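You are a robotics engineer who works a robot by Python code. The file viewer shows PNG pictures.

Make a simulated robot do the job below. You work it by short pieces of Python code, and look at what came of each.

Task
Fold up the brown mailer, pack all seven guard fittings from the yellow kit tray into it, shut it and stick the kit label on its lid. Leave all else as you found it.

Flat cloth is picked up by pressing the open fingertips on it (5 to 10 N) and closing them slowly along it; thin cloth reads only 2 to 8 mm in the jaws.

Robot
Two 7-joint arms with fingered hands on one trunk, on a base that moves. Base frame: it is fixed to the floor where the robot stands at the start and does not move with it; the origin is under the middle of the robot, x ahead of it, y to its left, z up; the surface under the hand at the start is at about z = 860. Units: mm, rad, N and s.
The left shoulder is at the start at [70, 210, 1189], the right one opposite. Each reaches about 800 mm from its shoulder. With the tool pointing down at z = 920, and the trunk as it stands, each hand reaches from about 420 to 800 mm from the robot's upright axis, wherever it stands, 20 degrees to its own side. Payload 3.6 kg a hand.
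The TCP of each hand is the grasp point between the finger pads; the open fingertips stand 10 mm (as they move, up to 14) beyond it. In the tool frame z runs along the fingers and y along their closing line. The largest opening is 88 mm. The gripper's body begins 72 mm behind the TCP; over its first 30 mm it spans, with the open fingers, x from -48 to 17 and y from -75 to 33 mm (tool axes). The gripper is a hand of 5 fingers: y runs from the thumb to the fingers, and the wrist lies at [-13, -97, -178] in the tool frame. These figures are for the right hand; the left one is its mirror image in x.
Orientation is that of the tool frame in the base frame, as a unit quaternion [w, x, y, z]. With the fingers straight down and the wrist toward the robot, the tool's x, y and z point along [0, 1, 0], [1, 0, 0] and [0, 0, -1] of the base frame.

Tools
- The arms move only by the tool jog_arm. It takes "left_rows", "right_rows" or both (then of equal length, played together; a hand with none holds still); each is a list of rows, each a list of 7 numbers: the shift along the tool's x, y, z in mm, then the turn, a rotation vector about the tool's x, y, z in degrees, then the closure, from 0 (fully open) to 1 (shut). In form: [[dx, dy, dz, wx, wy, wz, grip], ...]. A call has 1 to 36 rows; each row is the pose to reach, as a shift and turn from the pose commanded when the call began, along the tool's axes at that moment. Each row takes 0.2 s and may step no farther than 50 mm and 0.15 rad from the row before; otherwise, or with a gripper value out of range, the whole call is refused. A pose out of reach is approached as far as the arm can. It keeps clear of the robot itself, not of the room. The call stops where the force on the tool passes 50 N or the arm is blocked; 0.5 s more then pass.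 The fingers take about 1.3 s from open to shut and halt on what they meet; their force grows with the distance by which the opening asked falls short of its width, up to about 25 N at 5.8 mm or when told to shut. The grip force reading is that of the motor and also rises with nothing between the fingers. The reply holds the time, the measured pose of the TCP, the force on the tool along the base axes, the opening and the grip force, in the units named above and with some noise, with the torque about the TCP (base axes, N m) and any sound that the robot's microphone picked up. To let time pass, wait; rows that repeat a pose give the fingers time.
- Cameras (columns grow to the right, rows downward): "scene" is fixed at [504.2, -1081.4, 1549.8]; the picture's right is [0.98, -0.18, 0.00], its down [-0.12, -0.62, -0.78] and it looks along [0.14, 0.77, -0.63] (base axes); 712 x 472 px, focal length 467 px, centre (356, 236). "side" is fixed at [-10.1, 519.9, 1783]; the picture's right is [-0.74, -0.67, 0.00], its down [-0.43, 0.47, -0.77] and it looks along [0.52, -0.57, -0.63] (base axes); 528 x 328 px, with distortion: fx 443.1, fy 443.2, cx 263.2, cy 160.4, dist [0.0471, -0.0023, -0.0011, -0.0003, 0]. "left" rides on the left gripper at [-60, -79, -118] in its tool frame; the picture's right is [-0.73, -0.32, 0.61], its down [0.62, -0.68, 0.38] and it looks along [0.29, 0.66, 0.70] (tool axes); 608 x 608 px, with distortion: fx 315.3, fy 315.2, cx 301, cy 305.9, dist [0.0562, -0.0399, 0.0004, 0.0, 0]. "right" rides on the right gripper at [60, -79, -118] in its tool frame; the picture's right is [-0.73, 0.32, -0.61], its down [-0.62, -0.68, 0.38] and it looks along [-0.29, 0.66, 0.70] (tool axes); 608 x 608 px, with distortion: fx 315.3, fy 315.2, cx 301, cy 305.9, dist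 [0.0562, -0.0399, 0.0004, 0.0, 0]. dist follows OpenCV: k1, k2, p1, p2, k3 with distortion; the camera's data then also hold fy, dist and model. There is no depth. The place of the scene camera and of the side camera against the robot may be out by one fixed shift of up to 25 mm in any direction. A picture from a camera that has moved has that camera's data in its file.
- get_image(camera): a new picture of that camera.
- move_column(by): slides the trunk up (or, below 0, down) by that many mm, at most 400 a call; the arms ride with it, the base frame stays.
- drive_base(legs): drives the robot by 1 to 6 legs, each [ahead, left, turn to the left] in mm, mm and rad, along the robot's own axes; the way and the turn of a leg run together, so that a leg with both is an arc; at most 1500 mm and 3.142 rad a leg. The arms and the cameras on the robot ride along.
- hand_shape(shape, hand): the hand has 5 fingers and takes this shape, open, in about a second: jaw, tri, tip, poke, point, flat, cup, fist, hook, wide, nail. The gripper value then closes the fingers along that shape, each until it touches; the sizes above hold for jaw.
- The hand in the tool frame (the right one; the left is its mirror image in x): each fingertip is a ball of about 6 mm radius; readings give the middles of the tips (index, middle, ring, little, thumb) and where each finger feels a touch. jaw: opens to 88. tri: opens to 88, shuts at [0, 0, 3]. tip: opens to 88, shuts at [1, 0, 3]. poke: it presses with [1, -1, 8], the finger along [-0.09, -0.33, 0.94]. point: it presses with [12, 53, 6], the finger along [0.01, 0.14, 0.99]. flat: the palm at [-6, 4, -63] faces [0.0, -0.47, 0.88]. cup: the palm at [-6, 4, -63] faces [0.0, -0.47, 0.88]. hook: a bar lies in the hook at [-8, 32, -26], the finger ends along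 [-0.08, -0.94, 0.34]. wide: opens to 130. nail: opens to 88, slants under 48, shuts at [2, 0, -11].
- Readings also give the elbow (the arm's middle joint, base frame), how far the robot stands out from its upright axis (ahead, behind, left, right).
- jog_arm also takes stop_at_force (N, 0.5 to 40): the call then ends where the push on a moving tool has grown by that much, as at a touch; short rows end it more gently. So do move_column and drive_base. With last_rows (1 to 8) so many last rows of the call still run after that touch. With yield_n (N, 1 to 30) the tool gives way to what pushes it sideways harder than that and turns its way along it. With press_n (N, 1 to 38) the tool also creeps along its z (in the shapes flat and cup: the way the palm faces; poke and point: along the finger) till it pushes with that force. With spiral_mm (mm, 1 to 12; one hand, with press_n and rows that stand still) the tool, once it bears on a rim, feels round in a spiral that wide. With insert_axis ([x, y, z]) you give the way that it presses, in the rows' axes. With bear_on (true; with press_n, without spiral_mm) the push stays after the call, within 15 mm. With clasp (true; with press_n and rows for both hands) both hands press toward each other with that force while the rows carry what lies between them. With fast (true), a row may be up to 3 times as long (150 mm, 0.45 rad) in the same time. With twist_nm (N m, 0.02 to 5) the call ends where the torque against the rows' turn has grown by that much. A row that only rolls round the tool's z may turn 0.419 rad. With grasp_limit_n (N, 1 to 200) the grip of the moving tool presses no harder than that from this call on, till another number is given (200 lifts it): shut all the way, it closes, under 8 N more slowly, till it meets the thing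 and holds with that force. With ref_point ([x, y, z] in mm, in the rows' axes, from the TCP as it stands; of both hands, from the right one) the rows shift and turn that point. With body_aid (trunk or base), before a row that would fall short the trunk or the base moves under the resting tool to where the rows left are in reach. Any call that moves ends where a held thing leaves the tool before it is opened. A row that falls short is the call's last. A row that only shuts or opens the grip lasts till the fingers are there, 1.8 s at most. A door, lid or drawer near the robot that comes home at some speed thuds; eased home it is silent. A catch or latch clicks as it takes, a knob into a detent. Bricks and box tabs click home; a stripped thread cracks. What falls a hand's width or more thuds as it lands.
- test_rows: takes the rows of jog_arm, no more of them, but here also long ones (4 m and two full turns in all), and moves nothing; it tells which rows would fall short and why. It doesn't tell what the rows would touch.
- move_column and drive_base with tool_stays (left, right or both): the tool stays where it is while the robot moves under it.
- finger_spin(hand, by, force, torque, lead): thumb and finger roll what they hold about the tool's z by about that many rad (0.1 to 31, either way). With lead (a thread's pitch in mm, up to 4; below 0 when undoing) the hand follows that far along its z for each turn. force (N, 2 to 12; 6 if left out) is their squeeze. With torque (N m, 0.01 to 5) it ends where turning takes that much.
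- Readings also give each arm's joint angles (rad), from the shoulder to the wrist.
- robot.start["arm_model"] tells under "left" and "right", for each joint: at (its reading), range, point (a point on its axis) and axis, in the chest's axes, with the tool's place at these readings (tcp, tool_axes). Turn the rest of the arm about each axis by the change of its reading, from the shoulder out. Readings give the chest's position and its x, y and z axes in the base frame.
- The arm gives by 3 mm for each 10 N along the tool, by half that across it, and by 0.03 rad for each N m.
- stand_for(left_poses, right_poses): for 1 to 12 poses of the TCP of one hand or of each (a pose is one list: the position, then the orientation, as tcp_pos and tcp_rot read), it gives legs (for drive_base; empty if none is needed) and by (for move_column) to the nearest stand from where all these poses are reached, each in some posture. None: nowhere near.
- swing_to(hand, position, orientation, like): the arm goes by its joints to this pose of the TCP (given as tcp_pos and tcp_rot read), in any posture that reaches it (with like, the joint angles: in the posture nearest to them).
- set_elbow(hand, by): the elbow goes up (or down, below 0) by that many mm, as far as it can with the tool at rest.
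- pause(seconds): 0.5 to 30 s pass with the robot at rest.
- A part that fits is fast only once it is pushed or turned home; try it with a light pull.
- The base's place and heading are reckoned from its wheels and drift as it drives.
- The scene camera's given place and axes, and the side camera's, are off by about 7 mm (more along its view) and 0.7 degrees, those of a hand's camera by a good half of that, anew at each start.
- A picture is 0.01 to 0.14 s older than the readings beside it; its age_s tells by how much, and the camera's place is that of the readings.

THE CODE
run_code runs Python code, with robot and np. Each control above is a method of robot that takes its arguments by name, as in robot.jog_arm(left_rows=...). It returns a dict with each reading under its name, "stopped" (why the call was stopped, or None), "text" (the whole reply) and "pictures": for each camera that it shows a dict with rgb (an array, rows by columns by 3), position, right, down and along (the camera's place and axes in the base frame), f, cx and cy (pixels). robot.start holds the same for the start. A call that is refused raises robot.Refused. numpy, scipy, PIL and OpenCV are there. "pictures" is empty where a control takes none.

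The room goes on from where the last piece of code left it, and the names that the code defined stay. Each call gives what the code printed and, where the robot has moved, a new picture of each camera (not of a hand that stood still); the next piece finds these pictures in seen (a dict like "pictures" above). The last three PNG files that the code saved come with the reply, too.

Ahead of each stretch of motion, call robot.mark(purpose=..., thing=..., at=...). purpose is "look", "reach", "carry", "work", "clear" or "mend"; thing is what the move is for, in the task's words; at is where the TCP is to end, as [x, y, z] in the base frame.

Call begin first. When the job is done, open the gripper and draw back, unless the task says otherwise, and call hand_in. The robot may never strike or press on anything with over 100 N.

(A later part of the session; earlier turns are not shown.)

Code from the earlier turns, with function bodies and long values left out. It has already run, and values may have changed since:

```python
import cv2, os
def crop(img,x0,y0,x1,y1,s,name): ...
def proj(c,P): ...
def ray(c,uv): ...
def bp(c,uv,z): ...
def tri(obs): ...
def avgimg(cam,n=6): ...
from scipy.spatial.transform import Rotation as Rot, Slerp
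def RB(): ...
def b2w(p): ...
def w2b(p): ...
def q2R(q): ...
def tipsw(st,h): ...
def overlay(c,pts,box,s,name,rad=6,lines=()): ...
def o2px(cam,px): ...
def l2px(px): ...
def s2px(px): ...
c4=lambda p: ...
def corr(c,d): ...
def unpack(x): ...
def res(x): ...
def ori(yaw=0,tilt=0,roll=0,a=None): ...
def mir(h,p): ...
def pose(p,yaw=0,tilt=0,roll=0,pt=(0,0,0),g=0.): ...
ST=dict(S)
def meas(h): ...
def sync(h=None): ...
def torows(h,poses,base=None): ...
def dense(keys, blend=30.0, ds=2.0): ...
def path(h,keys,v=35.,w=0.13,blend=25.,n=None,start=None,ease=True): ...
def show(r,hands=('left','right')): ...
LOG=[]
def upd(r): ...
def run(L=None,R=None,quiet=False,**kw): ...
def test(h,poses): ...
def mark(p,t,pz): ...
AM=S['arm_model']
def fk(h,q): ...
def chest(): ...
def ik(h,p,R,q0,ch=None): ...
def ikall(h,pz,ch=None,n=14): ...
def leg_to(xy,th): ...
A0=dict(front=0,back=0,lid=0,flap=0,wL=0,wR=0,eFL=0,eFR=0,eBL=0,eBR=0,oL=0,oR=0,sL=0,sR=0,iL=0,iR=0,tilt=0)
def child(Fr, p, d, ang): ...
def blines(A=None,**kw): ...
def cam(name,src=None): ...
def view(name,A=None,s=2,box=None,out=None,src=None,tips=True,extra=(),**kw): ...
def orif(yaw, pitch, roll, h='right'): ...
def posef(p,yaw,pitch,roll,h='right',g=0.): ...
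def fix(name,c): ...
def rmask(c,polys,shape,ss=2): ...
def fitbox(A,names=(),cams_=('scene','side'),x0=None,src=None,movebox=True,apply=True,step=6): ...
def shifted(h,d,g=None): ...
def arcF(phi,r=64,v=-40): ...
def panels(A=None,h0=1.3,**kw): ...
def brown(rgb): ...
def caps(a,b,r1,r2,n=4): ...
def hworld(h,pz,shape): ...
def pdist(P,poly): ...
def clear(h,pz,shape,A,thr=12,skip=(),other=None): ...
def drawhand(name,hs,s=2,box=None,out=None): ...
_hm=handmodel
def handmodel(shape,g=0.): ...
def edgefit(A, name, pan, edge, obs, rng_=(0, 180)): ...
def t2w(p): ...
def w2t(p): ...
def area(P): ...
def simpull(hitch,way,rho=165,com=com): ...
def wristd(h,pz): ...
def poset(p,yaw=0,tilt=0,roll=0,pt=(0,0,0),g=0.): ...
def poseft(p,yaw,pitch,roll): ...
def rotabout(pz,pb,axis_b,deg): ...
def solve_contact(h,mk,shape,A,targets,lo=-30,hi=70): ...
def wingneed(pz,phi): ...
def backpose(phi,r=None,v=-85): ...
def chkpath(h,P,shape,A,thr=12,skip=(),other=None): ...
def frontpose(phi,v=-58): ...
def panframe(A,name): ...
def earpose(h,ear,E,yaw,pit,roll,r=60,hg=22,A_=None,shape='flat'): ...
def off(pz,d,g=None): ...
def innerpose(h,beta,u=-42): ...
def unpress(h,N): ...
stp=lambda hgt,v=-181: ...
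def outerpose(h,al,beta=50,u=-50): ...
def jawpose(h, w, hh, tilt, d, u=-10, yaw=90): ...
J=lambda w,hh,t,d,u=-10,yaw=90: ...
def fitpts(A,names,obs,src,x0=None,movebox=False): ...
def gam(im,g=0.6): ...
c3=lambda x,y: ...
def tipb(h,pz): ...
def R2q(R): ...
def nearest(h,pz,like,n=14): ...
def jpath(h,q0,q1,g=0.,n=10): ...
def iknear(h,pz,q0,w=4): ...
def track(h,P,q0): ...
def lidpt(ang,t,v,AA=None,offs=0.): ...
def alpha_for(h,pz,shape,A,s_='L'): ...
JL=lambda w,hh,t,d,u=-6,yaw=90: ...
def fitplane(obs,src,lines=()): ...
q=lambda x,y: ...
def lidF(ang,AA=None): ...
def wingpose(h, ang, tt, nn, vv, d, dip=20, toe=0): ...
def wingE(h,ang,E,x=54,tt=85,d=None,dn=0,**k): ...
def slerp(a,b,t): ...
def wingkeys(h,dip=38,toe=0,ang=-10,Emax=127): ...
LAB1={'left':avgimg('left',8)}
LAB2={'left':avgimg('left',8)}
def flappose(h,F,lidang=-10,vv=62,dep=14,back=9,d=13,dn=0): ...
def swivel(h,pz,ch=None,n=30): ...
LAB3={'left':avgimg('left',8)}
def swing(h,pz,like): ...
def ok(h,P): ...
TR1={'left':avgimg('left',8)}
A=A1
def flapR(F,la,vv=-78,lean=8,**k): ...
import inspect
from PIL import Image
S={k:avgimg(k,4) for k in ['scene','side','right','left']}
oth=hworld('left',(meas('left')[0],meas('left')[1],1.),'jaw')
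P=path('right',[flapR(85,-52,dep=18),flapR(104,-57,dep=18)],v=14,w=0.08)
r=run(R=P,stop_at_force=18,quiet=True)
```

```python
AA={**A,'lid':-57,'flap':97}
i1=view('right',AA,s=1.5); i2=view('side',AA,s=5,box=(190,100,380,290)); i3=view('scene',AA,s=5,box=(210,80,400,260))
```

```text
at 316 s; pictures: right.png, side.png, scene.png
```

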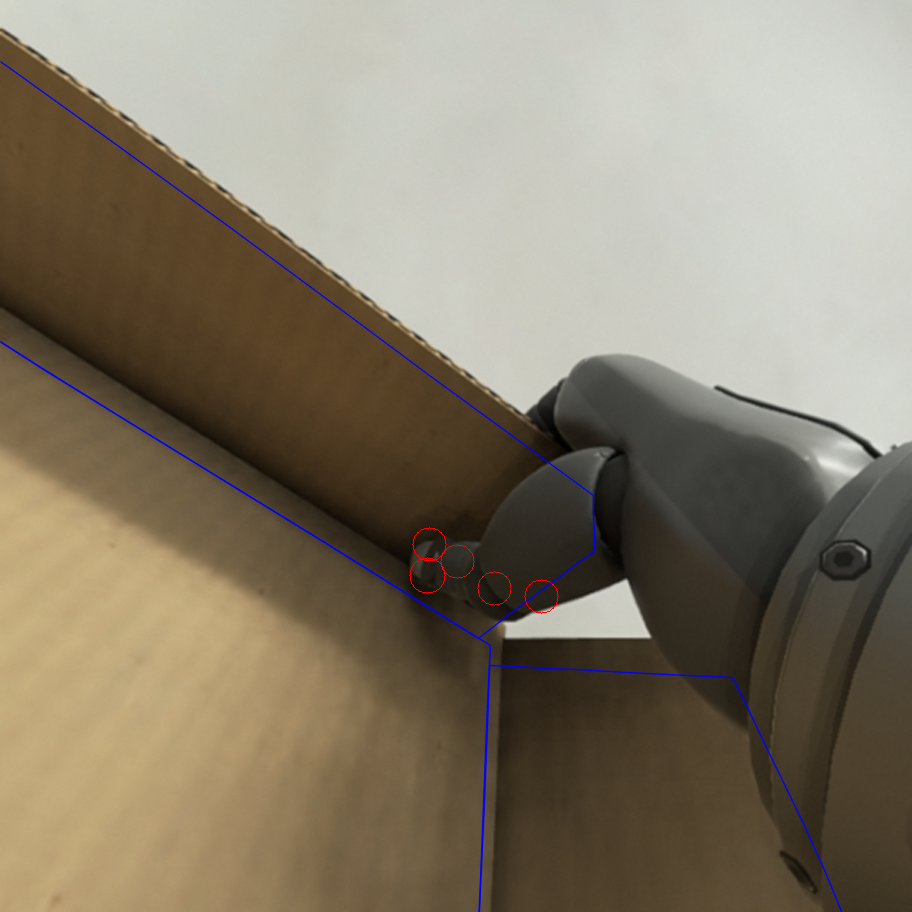

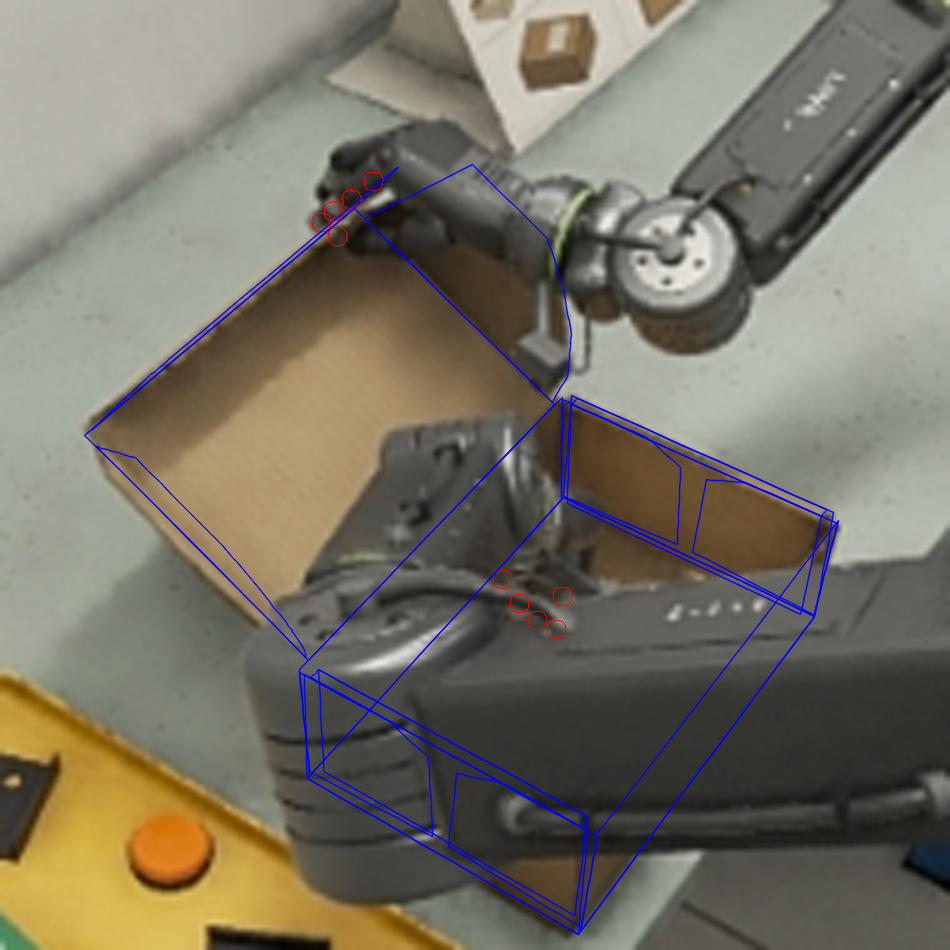

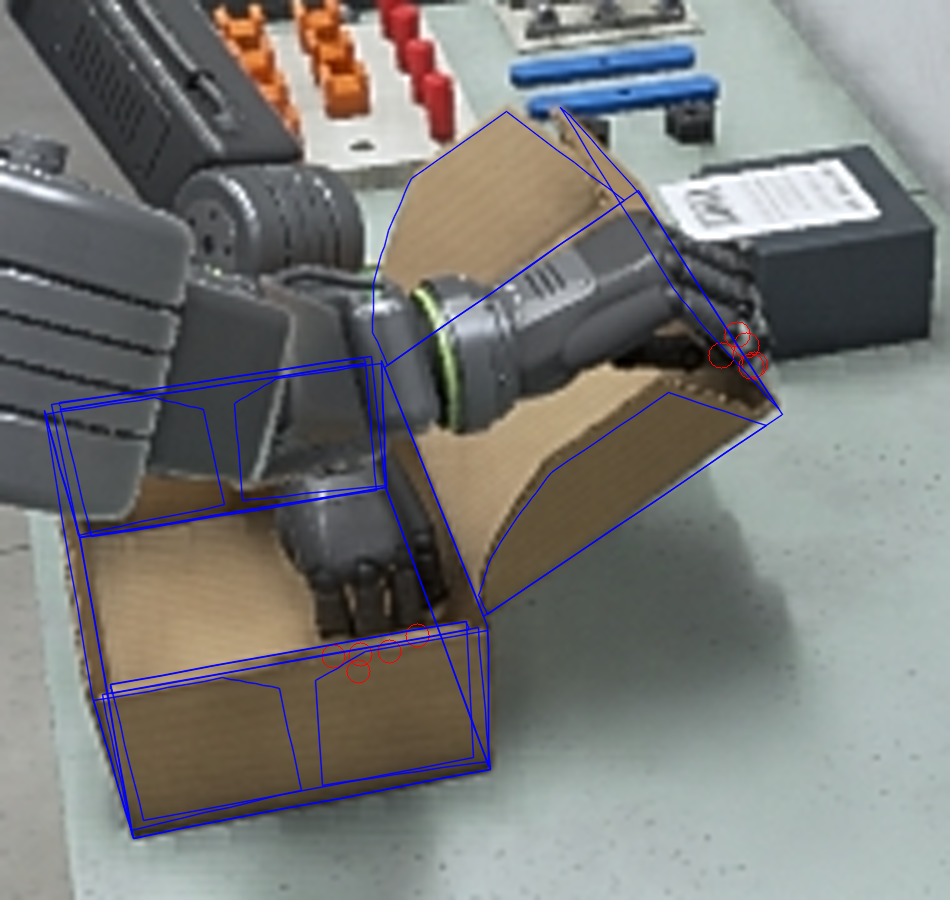

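```python
for l in LOG[-26:]:
    try: print(round(l['time_s'],1),'L',w2b(np.array(l['left_tcp_pos'])).round(),np.round(l['left_joint angles'],2),'R',w2b(np.array(l['right_tcp_pos'])).round(),np.round(l['right_joint angles'],2))
    except Exception as e: print(e)
print(AM['left']['range'])
cp,cR=chest(); print(w2b(cp))
```

```text
196.3 L [132.  80.  44.] [ 1.02  0.7  -1.41  0.83 -0.73  0.93  0.13] R [ -75. -181.    7.] [ 0.52  0.49 -1.01  1.71 -2.18  1.    2.67]
202.8 L [27. -7. 39.] [ 1.12  0.94 -1.81  1.66 -1.07  0.19  0.79] R [ -76. -183.    9.] [ 0.52  0.48 -1.01  1.7  -2.17  1.    2.66]
207.2 L [-210.  122.  -56.] [ 0.2   1.34 -1.37  1.76  0.63  0.35  0.1 ] R [ -76. -183.    9.] [ 0.52  0.48 -1.01  1.7  -2.17  1.    2.66]
218.7 L [ 21. -67. 149.] [ 0.3   0.26 -0.26  1.97 -2.58  1.37  2.95] R [ -76. -183.    9.] [ 0.52  0.49 -1.01  1.7  -2.17  1.    2.66]
222.1 L [-214.  105.  -60.] [-0.67  0.42  0.22  1.84 -1.66  0.78  1.74] R [ -76. -183.    9.] [ 0.52  0.48 -1.01  1.7  -2.17  1.    2.66]
230.4 L [-64.  45.  97.] [ 0.46  0.94 -0.69  1.48 -0.96  1.29  1.51] R [ -76. -183.    9.] [ 0.52  0.49 -1.01  1.7  -2.17  1.    2.67]
233.9 L [-65.  45.  97.] [ 0.46  0.94 -0.69  1.48 -0.96  1.29  1.52] R [ -76. -183.    9.] [ 0.52  0.49 -1.01  1.7  -2.17  1.    2.67]
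239.1 L [-68. -49.  72.] [ 0.52  0.78 -0.88  1.43 -0.88  1.16  1.43] R [ -76. -183.    9.] [ 0.52  0.49 -1.01  1.71 -2.17  1.    2.67]
244.3 L [-67. -48.  33.] [ 0.8   0.78 -1.24  1.68 -1.62  1.03  2.14] R [ -76. -183.    9.] [ 0.52  0.49 -1.01  1.71 -2.17  1.    2.67]
247.8 L [-66. -32.  30.] [ 0.71  0.83 -1.14  1.6  -1.39  1.    1.87] R [ -76. -183.    9.] [ 0.52  0.49 -1.01  1.7  -2.17  1.    2.67]
252.7 L [-66. -36.  14.] [ 0.74  0.79 -1.21  1.6  -1.54  0.98  1.99] R [ -76. -183.    9.] [ 0.52  0.49 -1.01  1.7  -2.17  1.    2.66]
256.7 L [-81. -34.  16.] [ 0.71  0.86 -1.22  1.73 -1.62  0.91  2.17] R [ -61. -184.   23.] [ 0.59  0.47 -1.    1.66 -2.05  1.07  2.54]
266.4 L [ -9. 116.  15.] [ 0.71  0.86 -1.22  1.73 -1.62  0.91  2.16] R [ 12. -34.  24.] [ 0.59  0.47 -1.    1.66 -2.06  1.07  2.54]
276.6 L [ -8. 115.  15.] [ 0.71  0.85 -1.22  1.72 -1.62  0.91  2.16] R [ 31. -30.   8.] [ 0.65  0.4  -1.02  1.46 -1.92  1.1   2.27]
282.1 L [166. 171. 148.] [ 1.6   0.87 -2.21  1.41 -0.11  0.33  2.95] R [ 31. -28.   7.] [ 0.65  0.39 -1.02  1.45 -1.91  1.09  2.26]
285.6 L [ 90.  87. 168.] [ 1.75  0.87 -2.35  1.87  0.12 -0.06  2.79] R [ 32. -28.   7.] [ 0.65  0.39 -1.02  1.44 -1.92  1.09  2.26]
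288.1 L [ 82. 179. 183.] [ 1.98  1.03 -2.58  1.84 -0.07  0.17  2.9 ] R [ 32. -28.   7.] [ 0.65  0.39 -1.02  1.44 -1.92  1.09  2.26]
291.6 L [-54. 192. 160.] [ 1.48  1.43 -1.88  2.25  1.68 -0.6  -0.56] R [ 32. -28.   7.] [ 0.65  0.39 -1.01  1.45 -1.92  1.1   2.26]
297.1 L [ 33. -36.  19.] [ 1.19  0.45 -1.83  1.53  1.49 -0.53 -0.42] R [ 174. -178.  152.] [ 1.54  0.79 -2.12  1.36 -0.2   0.35  2.99]
299.2 L [ 33. -39.  10.] [ 1.17  0.44 -1.82  1.5   1.5  -0.52 -0.46] R [ 172. -179.  151.] [ 1.54  0.79 -2.12  1.36 -0.19  0.35  2.98]
304.0 L [ 31. -37.   8.] [ 1.15  0.43 -1.82  1.48  1.5  -0.52 -0.48] R [  91. -100.  171.] [ 1.71  0.8  -2.29  1.82 -0.02 -0.04  2.9 ]
305.9 L [ 31. -37.   8.] [ 1.16  0.43 -1.82  1.48  1.5  -0.52 -0.47] R [ 115. -193.  178.] [ 1.8   0.91 -2.41  1.66  0.16  0.26  2.68]
307.7 L [ 31. -37.   8.] [ 1.16  0.43 -1.82  1.48  1.51 -0.52 -0.48] R [ 114. -168.  264.] [ 1.99  0.78 -2.09  1.92  1.25 -0.92  1.32]
310.8 L [ 32. -36.   8.] [ 1.16  0.43 -1.82  1.48  1.51 -0.52 -0.47] R [111. -79. 256.] [ 1.93  0.55 -2.04  1.91  1.12 -0.98  1.59]
313.4 L [ 32. -37.   8.] [ 1.16  0.43 -1.82  1.48  1.5  -0.52 -0.47] R [201. -79. 211.] [ 1.69  0.48 -2.07  1.72  0.42 -0.92  1.9 ]
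315.7 L [ 32. -36.   8.] [ 1.16  0.43 -1.82  1.48  1.5  -0.52 -0.47] R [214. -79. 178.] [ 1.35  0.45 -2.05  1.61 -0.49 -1.22  2.25]
[[-1.15192, 2.96706], [-0.40143, 2.56563], [-2.56563, 2.56563], [0.03491, 2.51327], [-2.86234, 2.86234], [-1.41372, 1.41372], [-3.00197, 3.00197]]
[-425.46  -16.33  441.7 ]
at 316 s; pictures: none, as the robot has not moved
```

```python
def closepose(h,ang,E,x=50,tt=105,dip=36,toe=20,skew=0,gap=0.,dn=0.):
    # thumb on the wing's outer face, fingers behind the lid; skew = hand lags the lid's turn by that many degrees
    o,T,N=lidF(ang); sv=1 if h=='left' else -1; V=np.array([0,sv,0.]); e=np.radians(E)
    nn=x*np.sin(e)-(7.6+dn)*np.cos(e); vv=x*np.cos(e)+(7.6+dn)*np.sin(e)
    _,T2,N2=lidF(ang-skew); a=np.radians(dip); z=-V*np.cos(a)-T2*np.sin(a); y=-N2
    Rz=Rot.from_rotvec(T2*np.radians(toe)*sv).as_matrix(); z=Rz@z; y=Rz@y
    Rb=np.array([np.cross(y,z),y,z]).T; th=o+T*tt+N*nn+V*(117.5+vv)
    # opening so that the foremost of index/middle tips touches the lid's back
    ds=[(-(7.6+gap)-((th+Rb@mir(h,np.array([fx,0,fz-1])))-o)@N)/(y@N) for fx,fz in ((5,2.5),(-9,3))]
    d=max(ds); R=RB()@Rb
    closepose.info=[(((th+Rb@mir(h,np.array([fx,d,fz-1])))-o)@np.array([T,N,V]).T).round(0).tolist() for fx,fz in ((5,2.5),(-9,3),(-23,0))]
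    return (b2w(th)-R@[0,-d/2,1],R,float(np.clip((100-d)/88,0,1)))
qR=np.array([1.7,.8,-2.29,1.7,0,.1,2.9]); qL=np.array([1.75,.87,-2.35,1.7,0.1,0,2.8])
for dip in (36,25):
  for h,q0 in (('right',qR),('left',qL)):
    print(h,dip)
    for ang,E,sk in ((-5,65,0),(-5,92,0),(10,92,0),(25,92,0),(45,92,0),(45,92,15)):
        pz=closepose(h,ang,E,dip=dip,skew=sk); q,e=iknear(h,pz,q0,w=1); q0=q
        print(' ',ang,E,sk,w2b(pz[0]).round(),round(pz[2],2),q.round(2),round(e,1),closepose.info)
```

```text
right 36
  -5 65 0 [  86. -156.  187.] 0.52 [ 1.79  0.96 -2.35  2.09  0.06 -0.5   2.91] 0.0 [[108.0, -10.0, 160.0], [97.0, -8.0, 168.0], [87.0, -4.0, 178.0]]
  -5 92 0 [  82. -135.  188.] 0.42 [ 1.77  0.91 -2.33  2.11  0.07 -0.57  2.93] 0.0 [[108.0, -10.0, 141.0], [97.0, -8.0, 148.0], [87.0, -4.0, 158.0]]
  10 92 0 [  54. -135.  183.] 0.42 [ 1.49  1.02 -2.18  2.21 -0.42 -0.79  3.  ] 0.0 [[108.0, -10.0, 141.0], [97.0, -8.0, 148.0], [87.0, -4.0, 158.0]]
  25 92 0 [  29. -135.  171.] 0.42 [ 1.03  1.08 -1.89  2.2  -0.89 -0.9   3.  ] 0.0 [[108.0, -10.0, 141.0], [97.0, -8.0, 148.0], [87.0, -4.0, 158.0]]
  45 92 0 [   1. -135.  145.] 0.42 [ 0.12  0.93 -1.05  2.04 -1.57 -0.77  3.  ] 12.1 [[108.0, -10.0, 141.0], [97.0, -8.0, 148.0], [87.0, -4.0, 158.0]]
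  45 92 15 [   7. -136.  140.] 0.37 [ 0.19  1.   -1.07  2.11 -1.19 -0.65  2.89] 0.0 [[91.0, -13.0, 143.0], [81.0, -8.0, 150.0], [72.0, -2.0, 160.0]]
left 36
  -5 65 0 [ 86. 156. 187.] 0.52 [ 1.82  1.1  -2.38  2.09  0.08 -0.41  2.8 ] 0.0 [[108.0, -10.0, 160.0], [97.0, -8.0, 168.0], [87.0, -4.0, 178.0]]
  -5 92 0 [ 82. 135. 188.] 0.42 [ 1.79  1.06 -2.35  2.12  0.08 -0.48  2.83] 0.0 [[108.0, -10.0, 141.0], [97.0, -8.0, 148.0], [87.0, -4.0, 158.0]]
  10 92 0 [ 54. 135. 183.] 0.42 [ 1.48  1.18 -2.17  2.22 -0.48 -0.68  3.  ] 0.0 [[108.0, -10.0, 141.0], [97.0, -8.0, 148.0], [87.0, -4.0, 158.0]]
  25 92 0 [ 29. 135. 171.] 0.42 [ 0.67  1.22 -1.49  2.2  -0.97 -0.73  3.  ] 0.1 [[108.0, -10.0, 141.0], [97.0, -8.0, 148.0], [87.0, -4.0, 158.0]]
  45 92 0 [  1. 135. 145.] 0.42 [-0.07  0.98 -0.83  2.09 -1.57 -0.71  3.  ] 22.4 [[108.0, -10.0, 141.0], [97.0, -8.0, 148.0], [87.0, -4.0, 158.0]]
  45 92 15 [  7. 136. 140.] 0.37 [-0.07  1.04 -0.77  2.11 -1.31 -0.54  3.  ] 0.0 [[91.0, -13.0, 143.0], [81.0, -8.0, 150.0], [72.0, -2.0, 160.0]]
right 25
  -5 65 0 [  85. -156.  187.] 0.53 [ 1.42  1.1  -1.99  2.06 -0.18 -0.44  3.  ] 0.0 [[109.0, -9.0, 161.0], [96.0, -8.0, 166.0], [85.0, -5.0, 174.0]]
  -5 92 0 [  81. -135.  188.] 0.43 [ 1.41  1.05 -1.99  2.09 -0.16 -0.51  3.  ] 0.0 [[109.0, -9.0, 141.0], [96.0, -8.0, 147.0], [85.0, -5.0, 155.0]]
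  10 92 0 [  54. -135.  182.] 0.43 [ 0.83  1.11 -1.5   2.14 -0.64 -0.57  3.  ] 0.0 [[109.0, -9.0, 141.0], [96.0, -8.0, 147.0], [85.0, -5.0, 155.0]]
  25 92 0 [  28. -135.  170.] 0.43 [-0.02  0.88 -0.67  2.08 -1.23 -0.32  3.  ] 0.1 [[109.0, -9.0, 141.0], [96.0, -8.0, 147.0], [85.0, -5.0, 155.0]]
  45 92 0 [   1. -135.  145.] 0.43 [ 0.05  0.89 -0.96  2.07 -1.57 -0.7   3.  ] 46.8 [[109.0, -9.0, 141.0], [96.0, -8.0, 147.0], [85.0, -5.0, 155.0]]
  45 92 15 [   7. -136.  140.] 0.37 [-0.36  0.32 -0.13  1.99 -1.1   0.27  2.43] 0.0 [[92.0, -13.0, 143.0], [80.0, -8.0, 148.0], [70.0, -2.0, 156.0]]
left 25
  -5 65 0 [ 85. 156. 187.] 0.53 [ 1.41  1.22 -1.98  2.06 -0.21 -0.34  3.  ] 0.0 [[109.0, -9.0, 161.0], [96.0, -8.0, 166.0], [85.0, -5.0, 174.0]]
  -5 92 0 [ 81. 135. 188.] 0.43 [ 1.41  1.17 -1.99  2.09 -0.2  -0.41  3.  ] 0.0 [[109.0, -9.0, 141.0], [96.0, -8.0, 147.0], [85.0, -5.0, 155.0]]
  10 92 0 [ 54. 135. 182.] 0.43 [ 0.54  1.21 -1.19  2.14 -0.68 -0.45  3.  ] 0.1 [[109.0, -9.0, 141.0], [96.0, -8.0, 147.0], [85.0, -5.0, 155.0]]
  25 92 0 [ 28. 135. 170.] 0.43 [-0.29  0.7  -0.25  2.08 -1.04 -0.02  2.72] 0.0 [[109.0, -9.0, 141.0], [96.0, -8.0, 147.0], [85.0, -5.0, 155.0]]
  45 92 0 [  1. 135. 145.] 0.43 [-0.38  0.15  0.1   1.85 -0.79  0.67  1.96] 0.0 [[109.0, -9.0, 141.0], [96.0, -8.0, 147.0], [85.0, -5.0, 155.0]]
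  45 92 15 [  7. 136. 140.] 0.37 [-0.4   0.43 -0.08  1.98 -0.79  0.27  2.22] 0.0 [[92.0, -13.0, 143.0], [80.0, -8.0, 148.0], [70.0, -2.0, 156.0]]
at 316 s; pictures: none, as the robot has not moved
```

```python
for dip,toe in ((36,-28),(20,-22),(5,-20)):
  for h in ('right',):
    print(h,dip,toe)
    for ang,E,sk in ((-5,65,0),(-5,92,0),(20,92,0),(45,92,0),(45,92,15)):
        pz=closepose(h,ang,E,dip=dip,skew=sk,toe=toe)
        print(' ',ang,E,sk,w2b(pz[0]).round(),round(pz[2],2),closepose.info[:2],swivel(h,pz,n=16)[:2], clear(h,pz,'jaw',{**A,'lid':ang,'flap':37,'wR':E,'wL':E},thr=6)[:5])
```

```text
right 36 -28
  -5 65 0 [  87. -133.  187.] 0.47 [[108.0, -8.0, 114.0], [97.0, -11.0, 121.0]] [([0.84, 0.8, -0.97, 1.47, 2.03, -0.97, 0.13], 0.44, 301), ([1.61, 0.8, -2.17, 1.47, -0.04, 0.65, 2.63], 0.37, 435)] [(-2, 'index', 'lid'), (-1, 'index', 'wR'), (0, 'thumb', 'wR'), (4, 'middle', 'lid'), (4, 'middle', 'wR')]
  -5 92 0 [  83. -108.  188.] 0.37 [[108.0, -8.0, 88.0], [97.0, -11.0, 95.0]] [([0.84, 0.77, -0.98, 1.51, 1.97, -0.93, 0.2], 0.48, 295), ([1.63, 0.76, -2.2, 1.51, 0.0, 0.59, 2.61], 0.37, 440)] [(-2, 'index', 'lid'), (-1, 'thumb', 'wR'), (3, 'middle', 'lid')]
  20 92 0 [  38. -108.  176.] 0.37 [[108.0, -8.0, 88.0], [97.0, -11.0, 95.0]] [([0.4, 0.8, -0.61, 1.86, 1.68, -0.75, -0.02], 0.66, 245), ([1.38, 1.01, -1.92, 1.86, -0.08, 0.25, 2.13], 0.65, 396)] [(-2, 'index', 'lid'), (-1, 'thumb', 'wR'), (3, 'middle', 'lid')]
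  45 92 0 [   2. -108.  146.] 0.37 [[108.0, -8.0, 88.0], [97.0, -11.0, 95.0]] [([-0.0, 0.67, -0.34, 1.98, 1.69, -0.64, -0.63], 0.54, 196), ([0.63, 1.08, -1.25, 1.98, 0.01, 0.18, 1.36], 0.54, 311)] [(-2, 'index', 'lid'), (-1, 'thumb', 'wR'), (3, 'middle', 'lid')]
  45 92 15 [   7. -108.  140.] 0.35 [[93.0, -8.0, 87.0], [81.0, -8.0, 94.0]] [([0.11, 0.7, -0.41, 1.92, 1.6, -0.74, -0.29], 0.59, 205), ([0.98, 1.07, -1.61, 1.93, -0.04, 0.18, 1.75], 0.59, 345)] [(-1, 'index', 'lid'), (-1, 'thumb', 'wR'), (0, 'middle', 'lid'), (2, 'ring', 'lid')]
right 20 -22
  -5 65 0 [  86. -136.  187.] 0.51 [[109.0, -8.0, 122.0], [96.0, -9.0, 126.0]] [([1.44, 0.86, -2.05, 1.45, 0.2, 0.69, 2.53], 0.47, 400), ([0.58, 0.72, -0.66, 1.45, 2.06, -0.99, 0.18], 0.43, 252)] [(0, 'index', 'lid'), (0, 'index', 'wR'), (0, 'thumb', 'wR'), (5, 'middle', 'lid'), (5, 'middle', 'wR')]
  -5 92 0 [  82. -112.  187.] 0.41 [[109.0, -8.0, 97.0], [96.0, -9.0, 101.0]] [([1.45, 0.83, -2.06, 1.5, 0.23, 0.63, 2.51], 0.5, 401), ([0.57, 0.69, -0.66, 1.5, 1.99, -0.95, 0.23], 0.46, 245)] [(-2, 'index', 'lid'), (-1, 'thumb', 'wR'), (1, 'middle', 'lid'), (4, 'ring', 'lid')]
  20 92 0 [  37. -112.  175.] 0.41 [[109.0, -8.0, 97.0], [96.0, -9.0, 101.0]] [([1.07, 1.01, -1.66, 1.73, 0.15, 0.47, 2.0], 0.79, 350), ([0.24, 0.64, -0.39, 1.73, 1.91, -0.87, -0.18], 0.54, 203)] [(-2, 'index', 'lid'), (-1, 'thumb', 'wR'), (1, 'middle', 'lid'), (4, 'ring', 'lid')]
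  45 92 0 [   2. -112.  146.] 0.41 [[109.0, -8.0, 97.0], [96.0, -9.0, 101.0]] [([0.26, 0.89, -0.76, 1.77, -0.45, 0.58, 1.88], 0.74, 245), ([0.56, 1.01, -1.2, 1.77, 0.08, 0.54, 1.46], 0.74, 290)] [(-2, 'index', 'lid'), (-1, 'thumb', 'wR'), (1, 'middle', 'lid'), (4, 'ring', 'lid')]
  45 92 15 [   7. -112.  140.] 0.38 [[93.0, -9.0, 95.0], [80.0, -8.0, 99.0]] [([0.07, 0.59, -0.31, 1.75, 1.95, -0.86, -0.5], 0.56, 184), ([1.24, 0.97, -2.06, 1.75, -2.38, -0.61, -1.91], 0.48, 367)] [(-1, 'middle', 'lid'), (-1, 'ring', 'lid'), (-1, 'thumb', 'wR'), (0, 'index', 'lid'), (5, 'little', 'lid')]
right 5 -20
  -5 65 0 [  86. -137.  187.] 0.53 [[110.0, -8.0, 125.0], [96.0, -8.0, 126.0]] [([1.26, 0.86, -1.94, 1.38, 0.39, 0.82, 2.46], 0.54, 365), ([0.43, 0.6, -0.47, 1.38, 2.14, -1.04, 0.16], 0.37, 216)] [(0, 'thumb', 'wR'), (3, 'index', 'lid'), (3, 'index', 'wR'), (4, 'middle', 'lid'), (4, 'middle', 'wR')]
  -5 92 0 [  82. -114.  187.] 0.43 [[110.0, -8.0, 100.0], [96.0, -8.0, 101.0]] [([1.26, 0.83, -1.93, 1.43, 0.42, 0.75, 2.43], 0.57, 364), ([0.41, 0.56, -0.46, 1.43, 2.08, -1.0, 0.2], 0.41, 208)] [(-2, 'index', 'lid'), (-1, 'middle', 'lid'), (-1, 'thumb', 'wR'), (1, 'ring', 'lid'), (6, 'little', 'lid')]
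  20 92 0 [  37. -114.  175.] 0.43 [[110.0, -8.0, 100.0], [96.0, -8.0, 101.0]] [([0.8, 0.92, -1.38, 1.56, 0.11, 0.72, 2.11], 0.69, 302), ([1.29, 0.87, -2.09, 1.56, -2.43, -0.85, -1.45], 0.44, 368)] [(-2, 'index', 'lid'), (-1, 'middle', 'lid'), (-1, 'thumb', 'wR'), (1, 'ring', 'lid'), (6, 'little', 'lid')]
  45 92 0 [   2. -114.  145.] 0.43 [[110.0, -8.0, 100.0], [96.0, -8.0, 101.0]] [([0.58, 0.9, -1.21, 1.54, 0.08, 0.86, 1.61], 0.55, 269), ([0.36, 0.81, -0.87, 1.54, -0.24, 0.88, 1.84], 0.54, 236)] [(-2, 'index', 'lid'), (-1, 'middle', 'lid'), (-1, 'thumb', 'wR'), (1, 'ring', 'lid'), (6, 'little', 'lid')]
  45 92 15 [   8. -113.  140.] 0.38 [[94.0, -11.0, 99.0], [80.0, -8.0, 99.0]] [([0.57, 0.89, -1.2, 1.54, 0.01, 0.79, 1.91], 0.63, 268), ([0.11, 0.49, -0.29, 1.53, 2.19, -1.05, -0.6], 0.36, 172)] [(-3, 'ring', 'lid'), (-1, 'little', 'lid'), (-1, 'little', 'wR'), (-1, 'middle', 'lid'), (-1, 'thumb', 'wR')]
at 316 s; pictures: none, as the robot has not moved
```

```python
SD={'side':avgimg('side',12)}
def orthot(c,u0,u1,v0,v1,h=0,s=2,grid=50,name=None):
    us=u1-(np.arange(int((u1-u0)*s)))/s; vs=v1-(np.arange(int((v1-v0)*s)))/s
    U,V=np.meshgrid(us,vs,indexing='ij')
    uv=proj(c,t2w(np.stack([U,V,np.full_like(U,h)],-1))).astype(np.float32)
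    im=cv2.remap(c['rgb'],uv[...,0],uv[...,1],cv2.INTER_CUBIC)
    if grid:
        for x in range(int(np.ceil(u0/grid))*grid,int(u1)+1,grid):
            r=int((u1-x)*s); cv2.putText(im,str(x),(2,r-2),0,0.4,(255,0,0),1)
            for y in range(int(np.ceil(v0/grid))*grid,int(v1)+1,grid): cv2.drawMarker(im,(int((v1-y)*s),r),(0,0,255),cv2.MARKER_CROSS,7,1)
        for y in range(int(np.ceil(v0/grid))*grid,int(v1)+1,grid): cv2.putText(im,str(y),(int((v1-y)*s)+2,12),0,0.4,(255,0,0),1)
    if name: Image.fromarray(im).save(name)
    return im
crop(SD['side']['rgb'],130,225,300,328,7,'a.png')
print(type(TR1),TR1.keys(),LAB3.keys())
Image.fromarray(np.hstack([TR1['left']['rgb'],LAB3['left']['rgb']])).save('b.png')
orthot(cam('side',SD),-180,210,320,570,h=10,s=3,name='c.png');
```

```text
<class 'dict'> dict_keys(['left']) dict_keys(['left'])
at 316 s; pictures: a.png, b.png, c.png
```

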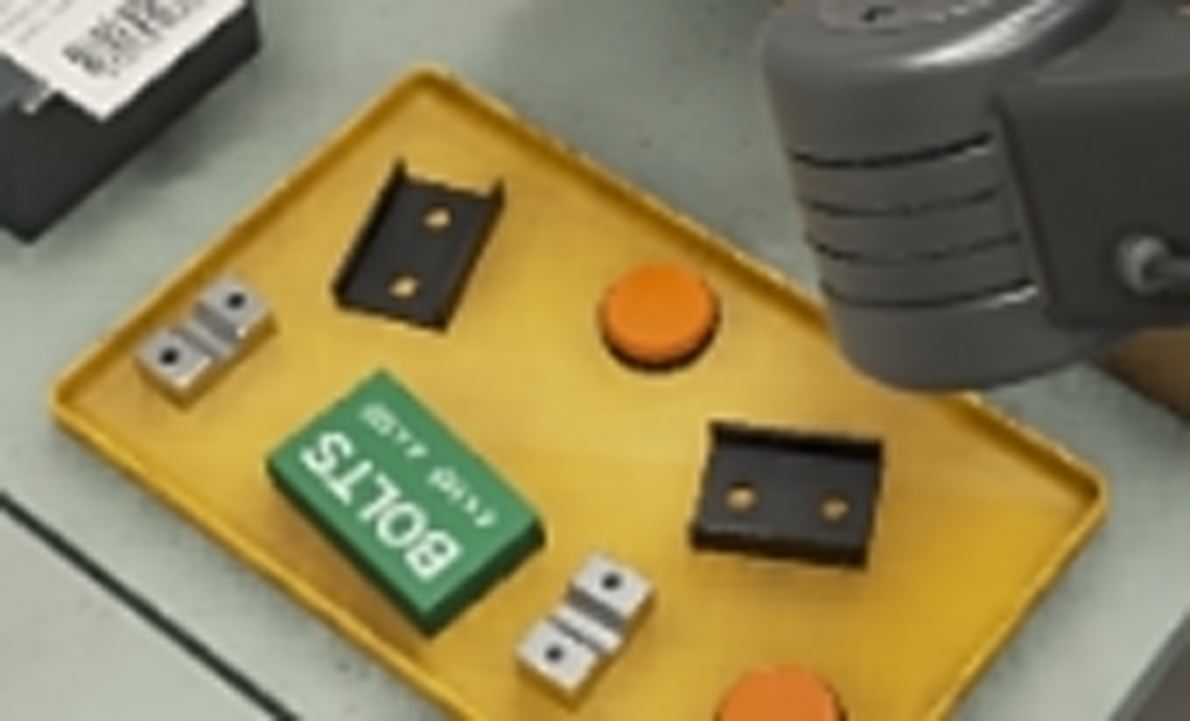

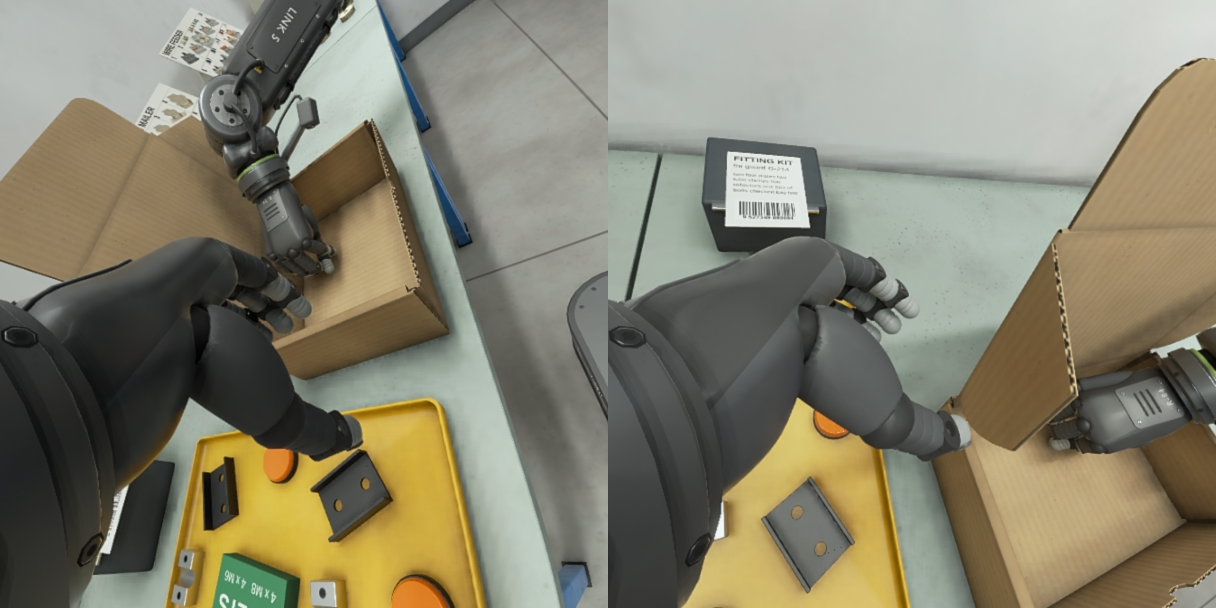

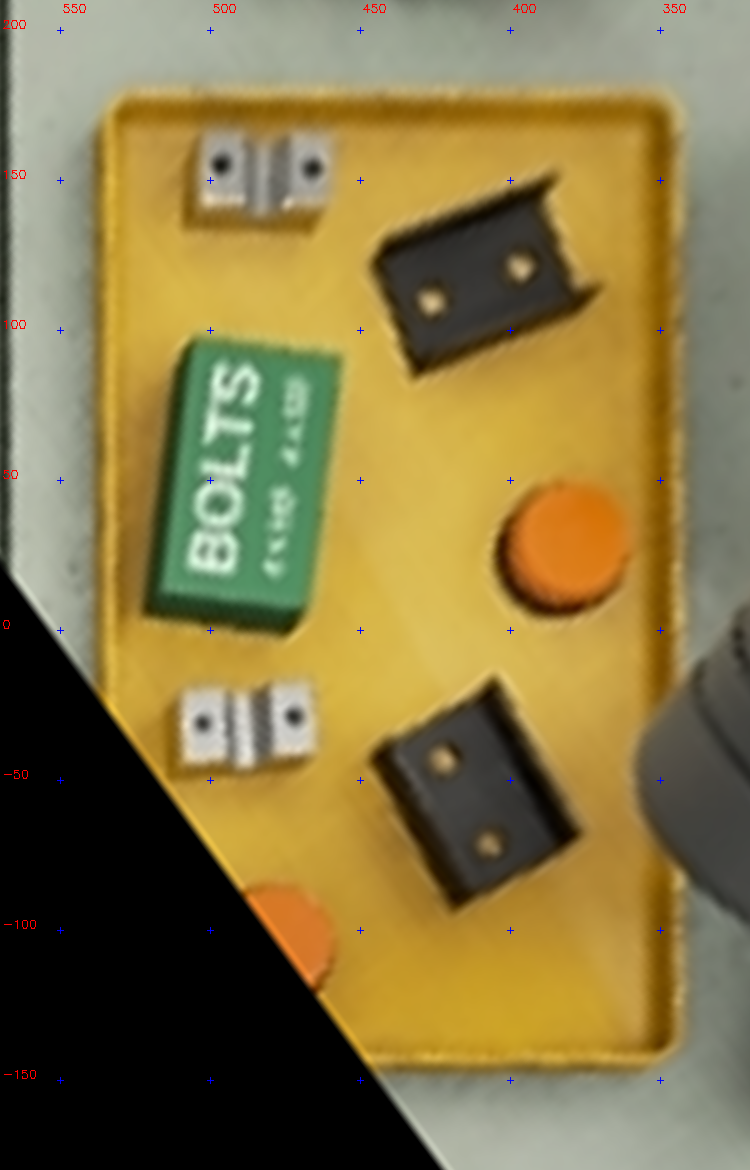

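```python
crop(TR1['left']['rgb'],160,420,490,608,4,'a.png')
crop(LAB3['left']['rgb'],90,390,320,608,4,'b.png')
print([k for k in ('LAB1','LAB2','LAB4') if k in globals()])
Image.fromarray(np.hstack([LAB1['left']['rgb'],LAB2['left']['rgb']])).save('c.png')
```

```text
['LAB1', 'LAB2', 'LAB4']
at 316 s; pictures: a.png, b.png, c.png
```

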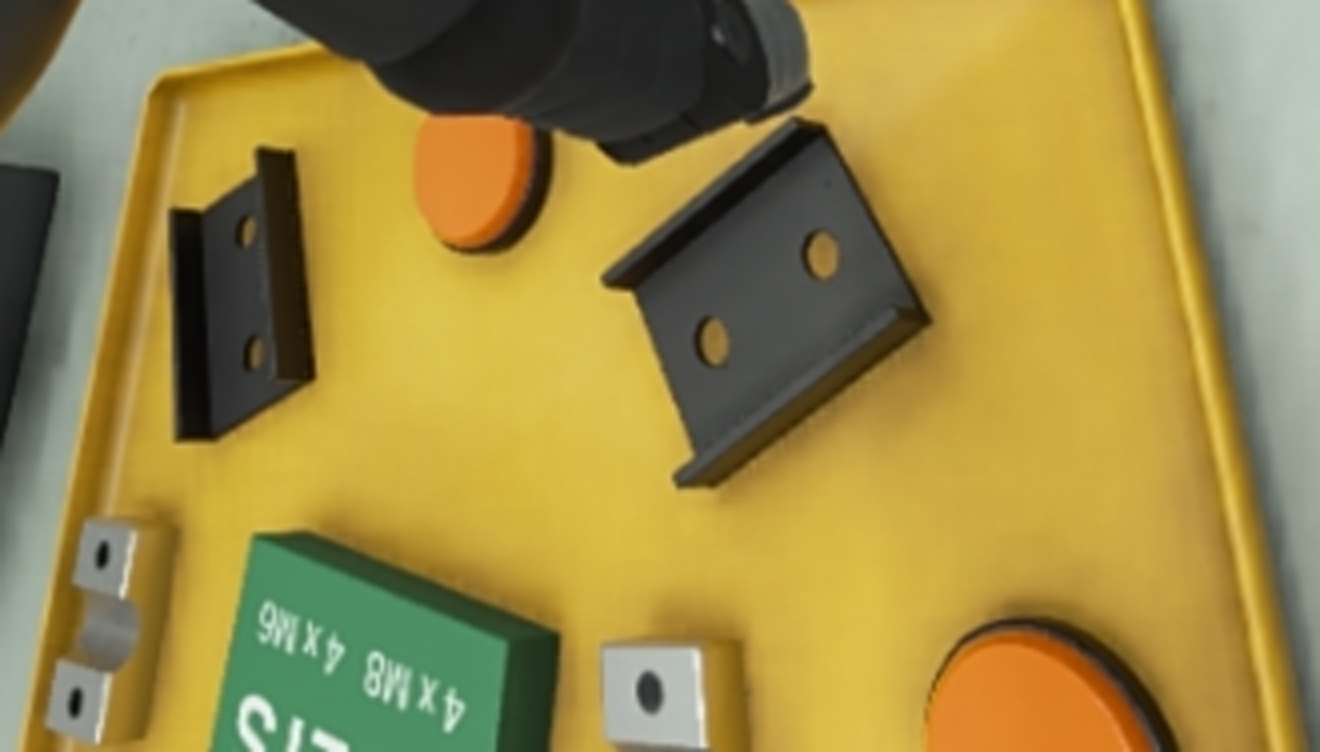

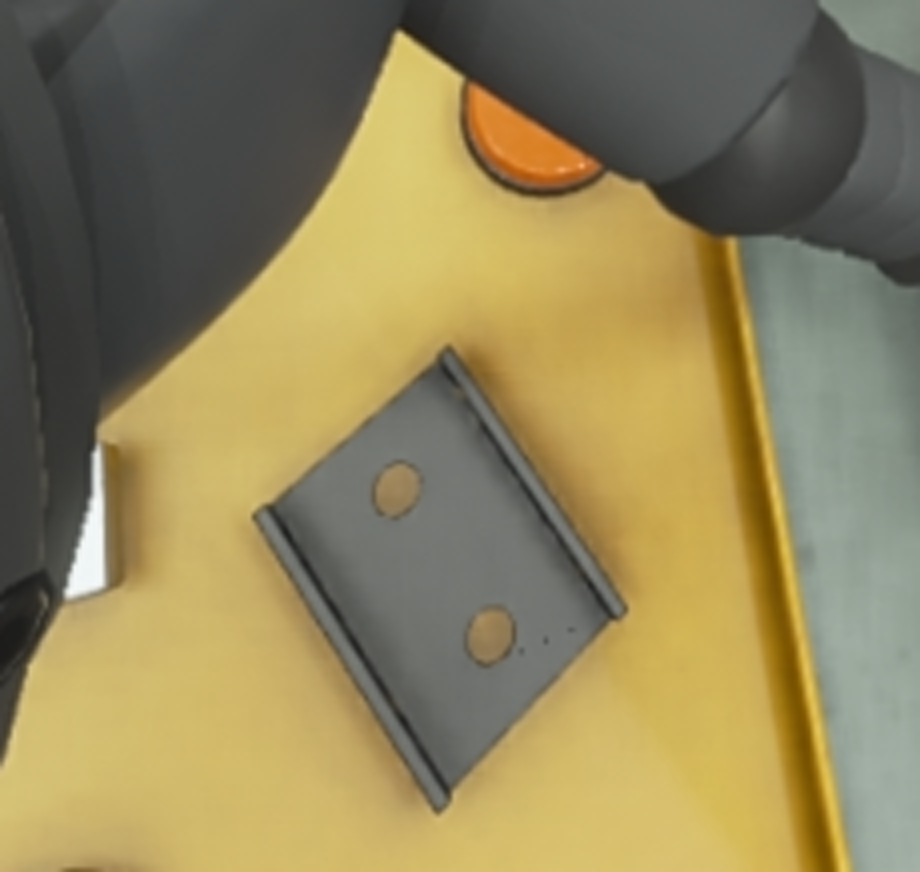

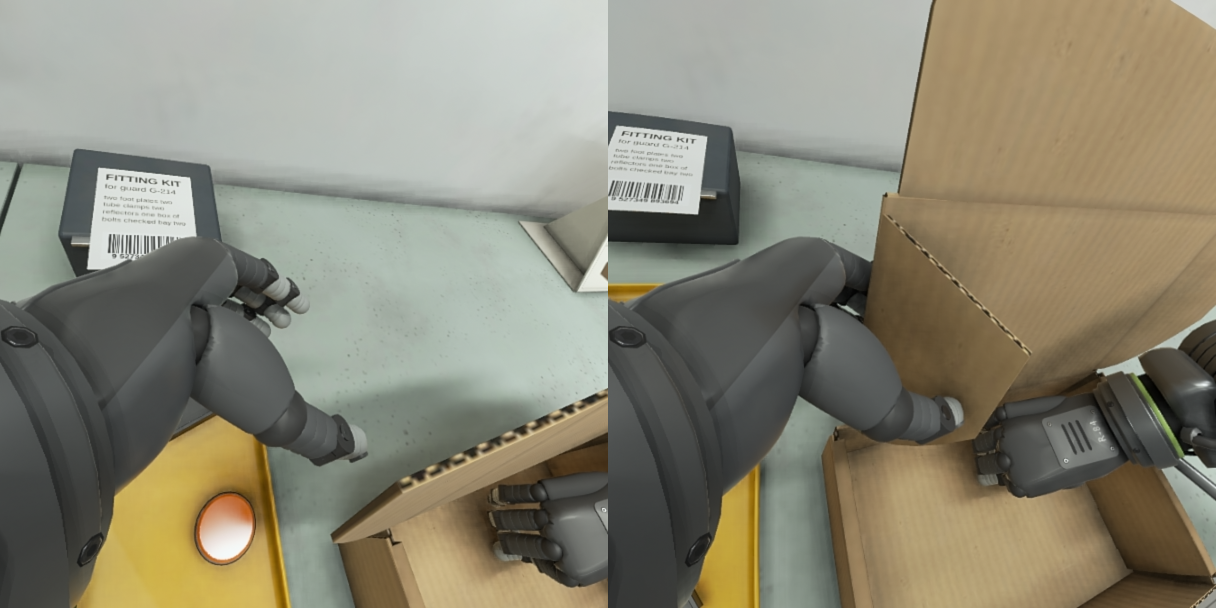

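```python
cT=cam('left',TR1); c3=cam('left',LAB3); cS=cam('side',SD); c1=cam('left',LAB1)
uT=lambda x,y:((x+.5)/4-.5+160,(y+.5)/4-.5+420); u3=lambda x,y:((x+.5)/4-.5+90,(y+.5)/4-.5+390); uS=lambda x,y:((x+.5)/7-.5+130,(y+.5)/7-.5+225)
def T3(name,*obs):
    p,e=tri(list(obs)); print(name,w2t(p).round(1),e); return w2t(p)
T3('P1 hole far T/3',(cT,uT(712,341)),(c3,u3(397,489))); T3('P1 hole near T/3',(cT,uT(821,255)),(c3,u3(490,635)))
T3('P1 top fr',(cT,uT(606,277)),(c3,u3(447,350))); T3('P1 top fl',(cT,uT(679,480)),(c3,u3(259,515))); T3('P1 top nl',(cT,uT(899,311)),(c3,u3(441,808)));T3('P1 top nr',(cT,uT(797,121)),(c3,u3(622,612)))
for nm,uv,h in (('P1 hole far',(740,497),4),('P1 hole near',(834,508),4),('P2 hole r',(437,217),4),('P2 hole l',(403,287),4)):
    print(nm,'side',w2t(bp(cS,uS(*uv),860+h)).round(1))
for nm,uv,h in (('P1 hole far',(712,341),4),('P1 hole near',(821,255),4),('P2 hole r',(250,232),4),('P2 hole l',(257,352),4)):
    print(nm,'TR1',w2t(bp(cT,uT(*uv),860+h)).round(1))
for nm,uv,h in (('P1 hole far',(397,489),4),('P1 hole near',(490,635),4)):
    print(nm,'LAB3',w2t(bp(c3,u3(*uv),860+h)).round(1))
print(w2t(cT['position']),w2t(c3['position']),w2t(cS['position']))
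# heights from vertical edges in TR1
def vh(c,top,bot,h0=2):
    b=bp(c,bot,860+h0); hs=np.arange(0,50,.25); e=[np.linalg.norm(proj(c,b+[0,0,x])-np.array(top)) for x in hs]; return w2t(b).round(1),hs[int(np.argmin(e))],round(min(e),1)
print('plate',vh(cT,uT(279,377),uT(313,379)),vh(cT,uT(679,484),uT(713,485)))
print('bolts',vh(cT,uT(507,639),uT(559,635)),vh(cT,uT(254,536),uT(306,532)))
print('clamp far',vh(cT,uT(137,522),uT(176,519)),'near',vh(cT,uT(702,645),uT(738,640)))
```

```text
P1 hole far T/3 [-41.1 414.6  10.4] [0.3, 0.3]
P1 hole near T/3 [-68.3 399.6  10.2] [0.3, 0.3]
P1 top fr [-20.3 403.7  20. ] [0.0, 0.0]
P1 top fl [-39.5 437.7  21. ] [0.2, 0.2]
P1 top nl [-89.5 410.   20.2] [0.0, 0.0]
P1 top nr [-70.5 376.3  19.9] [0.2, 0.2]
P1 hole far side [-40.2 419.3   4. ]
P1 hole near side [-68.6 403.8   4. ]
P2 hole r side [125.5 393.3   4. ]
P2 hole l side [113.4 423.6   4. ]
P1 hole far TR1 [-36.8 414.6   4. ]
P1 hole near TR1 [-64.8 399.3   4. ]
P2 hole r TR1 [125.2 388.7   4. ]
P2 hole l TR1 [114.3 418.1   4. ]
P1 hole far LAB3 [-41.  414.4   4. ]
P1 hole near LAB3 [-68.8 399.2   4. ]
[-218.01  423.34  274.09] [-47.84 409.11 318.89] [-460.42  875.11  923.07]
plate (array([ 92.1, 423.8,   2. ]), np.float64(11.5), np.float64(0.3)) (array([-34.6, 439.3,   2. ]), np.float64(12.0), np.float64(0.7))
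bolts (array([  5.4, 466.9,   2. ]), np.float64(16.25), np.float64(1.1)) (array([ 88. , 455.5,   2. ]), np.float64(16.5), np.float64(0.1))
clamp far (array([141.2, 456.3,   2. ]), np.float64(12.5), np.float64(0.2)) near (array([-39.3, 463.1,   2. ]), np.float64(12.0), np.float64(0.5))
at 316 s; pictures: none, as the robot has not moved
```

```python
def withg(pz,g): return (pz[0],pz[1],g)
oth=hworld('left',(meas('left')[0],meas('left')[1],1.),'jaw')
K1=[flapR(78,-38,dep=20),flapR(60,-22,dep=20),flapR(45,-8,dep=20)]
P1=path('right',K1,v=30,w=0.1); print(len(P1),ok('right',P1))
for F,la in ((78,-38),(60,-22),(45,-8)):
    print(clear('right',flapR(F,la,dep=20),'jaw',{**A,'lid':la,'flap':F-7},thr=12,skip=('flap',),other=oth)[:4])
AR={**A,'lid':-5,'flap':37}
wait=closepose('right',-5,65,dip=28,toe=-24); wait=(wait[0]-wait[1]@[0,0,75],wait[1],0.15); print(w2b(wait[0]))
K2=[withg(flapR(42,-6,dep=24),.62),withg(flapR(42,-6,dep=30,vv=-150),.45),withg(off(flapR(42,-6,dep=30,vv=-195),[-10,0,-10]),.3),wait]
K2[2]=(K2[2][0],Rot.from_matrix(K2[2][1]).as_matrix()@Rot.from_rotvec(0.4*Rot.from_matrix(K2[2][1].T@wait[1]).as_rotvec()).as_matrix(),.3)
P2=path('right',K2,v=35,w=0.13,start=P1[-1]); print(len(P2),ok('right',P1+P2))
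chkpath('right',P2,'jaw',AR,thr=10,other=oth)
print(np.array(track('right',P1+P2,np.array(ST['right_joint angles']))).round(2)[::3])
```

```text
6 True
[]
[]
[]
[ 118.29 -195.42  217.69]
16 True
right 0 [(-5, 'palm', 'flap'), (-3, 'thumb', 'flap'), (0, 'index', 'flap'), (1, 'little', 'flap')]
right 1 [(-2, 'palm', 'flap'), (2, 'index', 'flap'), (3, 'middle', 'flap'), (8, 'thumb', 'flap')]
right 2 [(8, 'palm', 'flap'), (9, 'index', 'flap')]
[[ 1.38  0.48 -2.04  1.68 -0.42 -1.23  2.2 ]
 [ 1.52  0.59 -2.    2.04 -0.18 -1.34  2.04]
 [ 1.29  0.69 -1.71  2.21 -0.2  -1.41  1.77]
 [ 1.32  0.94 -1.72  2.32 -0.18 -1.25  1.78]
 [ 1.41  1.2  -1.71  2.26  0.19 -0.69  1.76]
 [ 1.84  1.18 -2.17  2.02  0.96 -0.17  1.33]
 [ 1.27  1.1  -1.52  1.65  2.34 -0.56  0.01]
 [ 1.17  0.91 -1.42  1.27  2.6  -0.95 -0.14]]
at 316 s; pictures: scene, side
```

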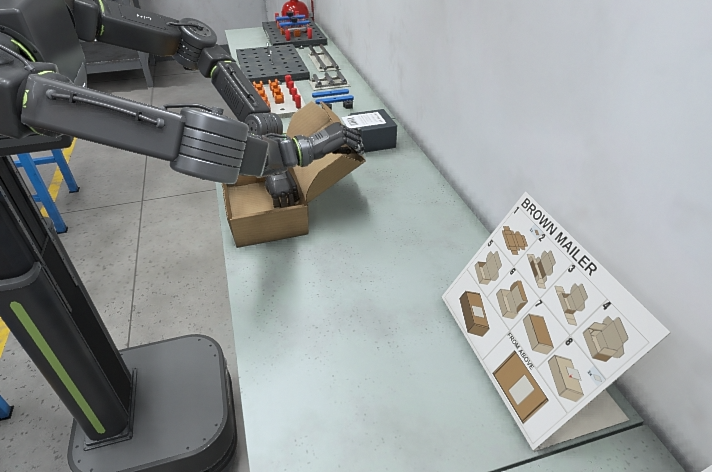

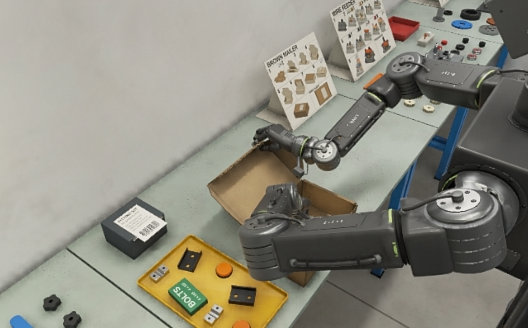

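```python
mark('work','lid of the brown mailer',P1[-1])
r=run(R=P1,stop_at_force=20,quiet=True); show(r)
```

```text
t 321.7 stopped: None
left tcp [ 31.81 -36.5    7.8 ] err [-1.24  2.08 -2.1 ] 0.2 F [-2.72  1.57 21.3 ] w 0.0 gf 25.5 elb [-90. 294. 318.] q [ 1.16  0.43 -1.82  1.48  1.5  -0.52 -0.47]
right tcp [107.3  -77.59 254.1 ] err [ 1.52  0.83 -2.2 ] 0.2 F [-1.32 -0.84 -1.  ] w 0.1 gf 13.9 elb [-118. -402.  364.] q [ 1.27  0.68 -1.71  2.2  -0.22 -1.41  1.77]
  > left_still pressing with: 20
  > left_touch: [[-4.1, -6.0, 2.5], -, [19.5, -1.8, 5.3], -, -]
  > right_touch: [[6.5, -1.9, 3.3], [-8.7, -1.4, 0.6], [-24.0, -3.0, -1.1], [-33.7, -3.0, -9.5], [-1.4, -6.0, 2.6]]
  > right joints allow a turn about the tool's z of: [0.0, -5.411]
at 322 s; pictures: scene, right, side
```

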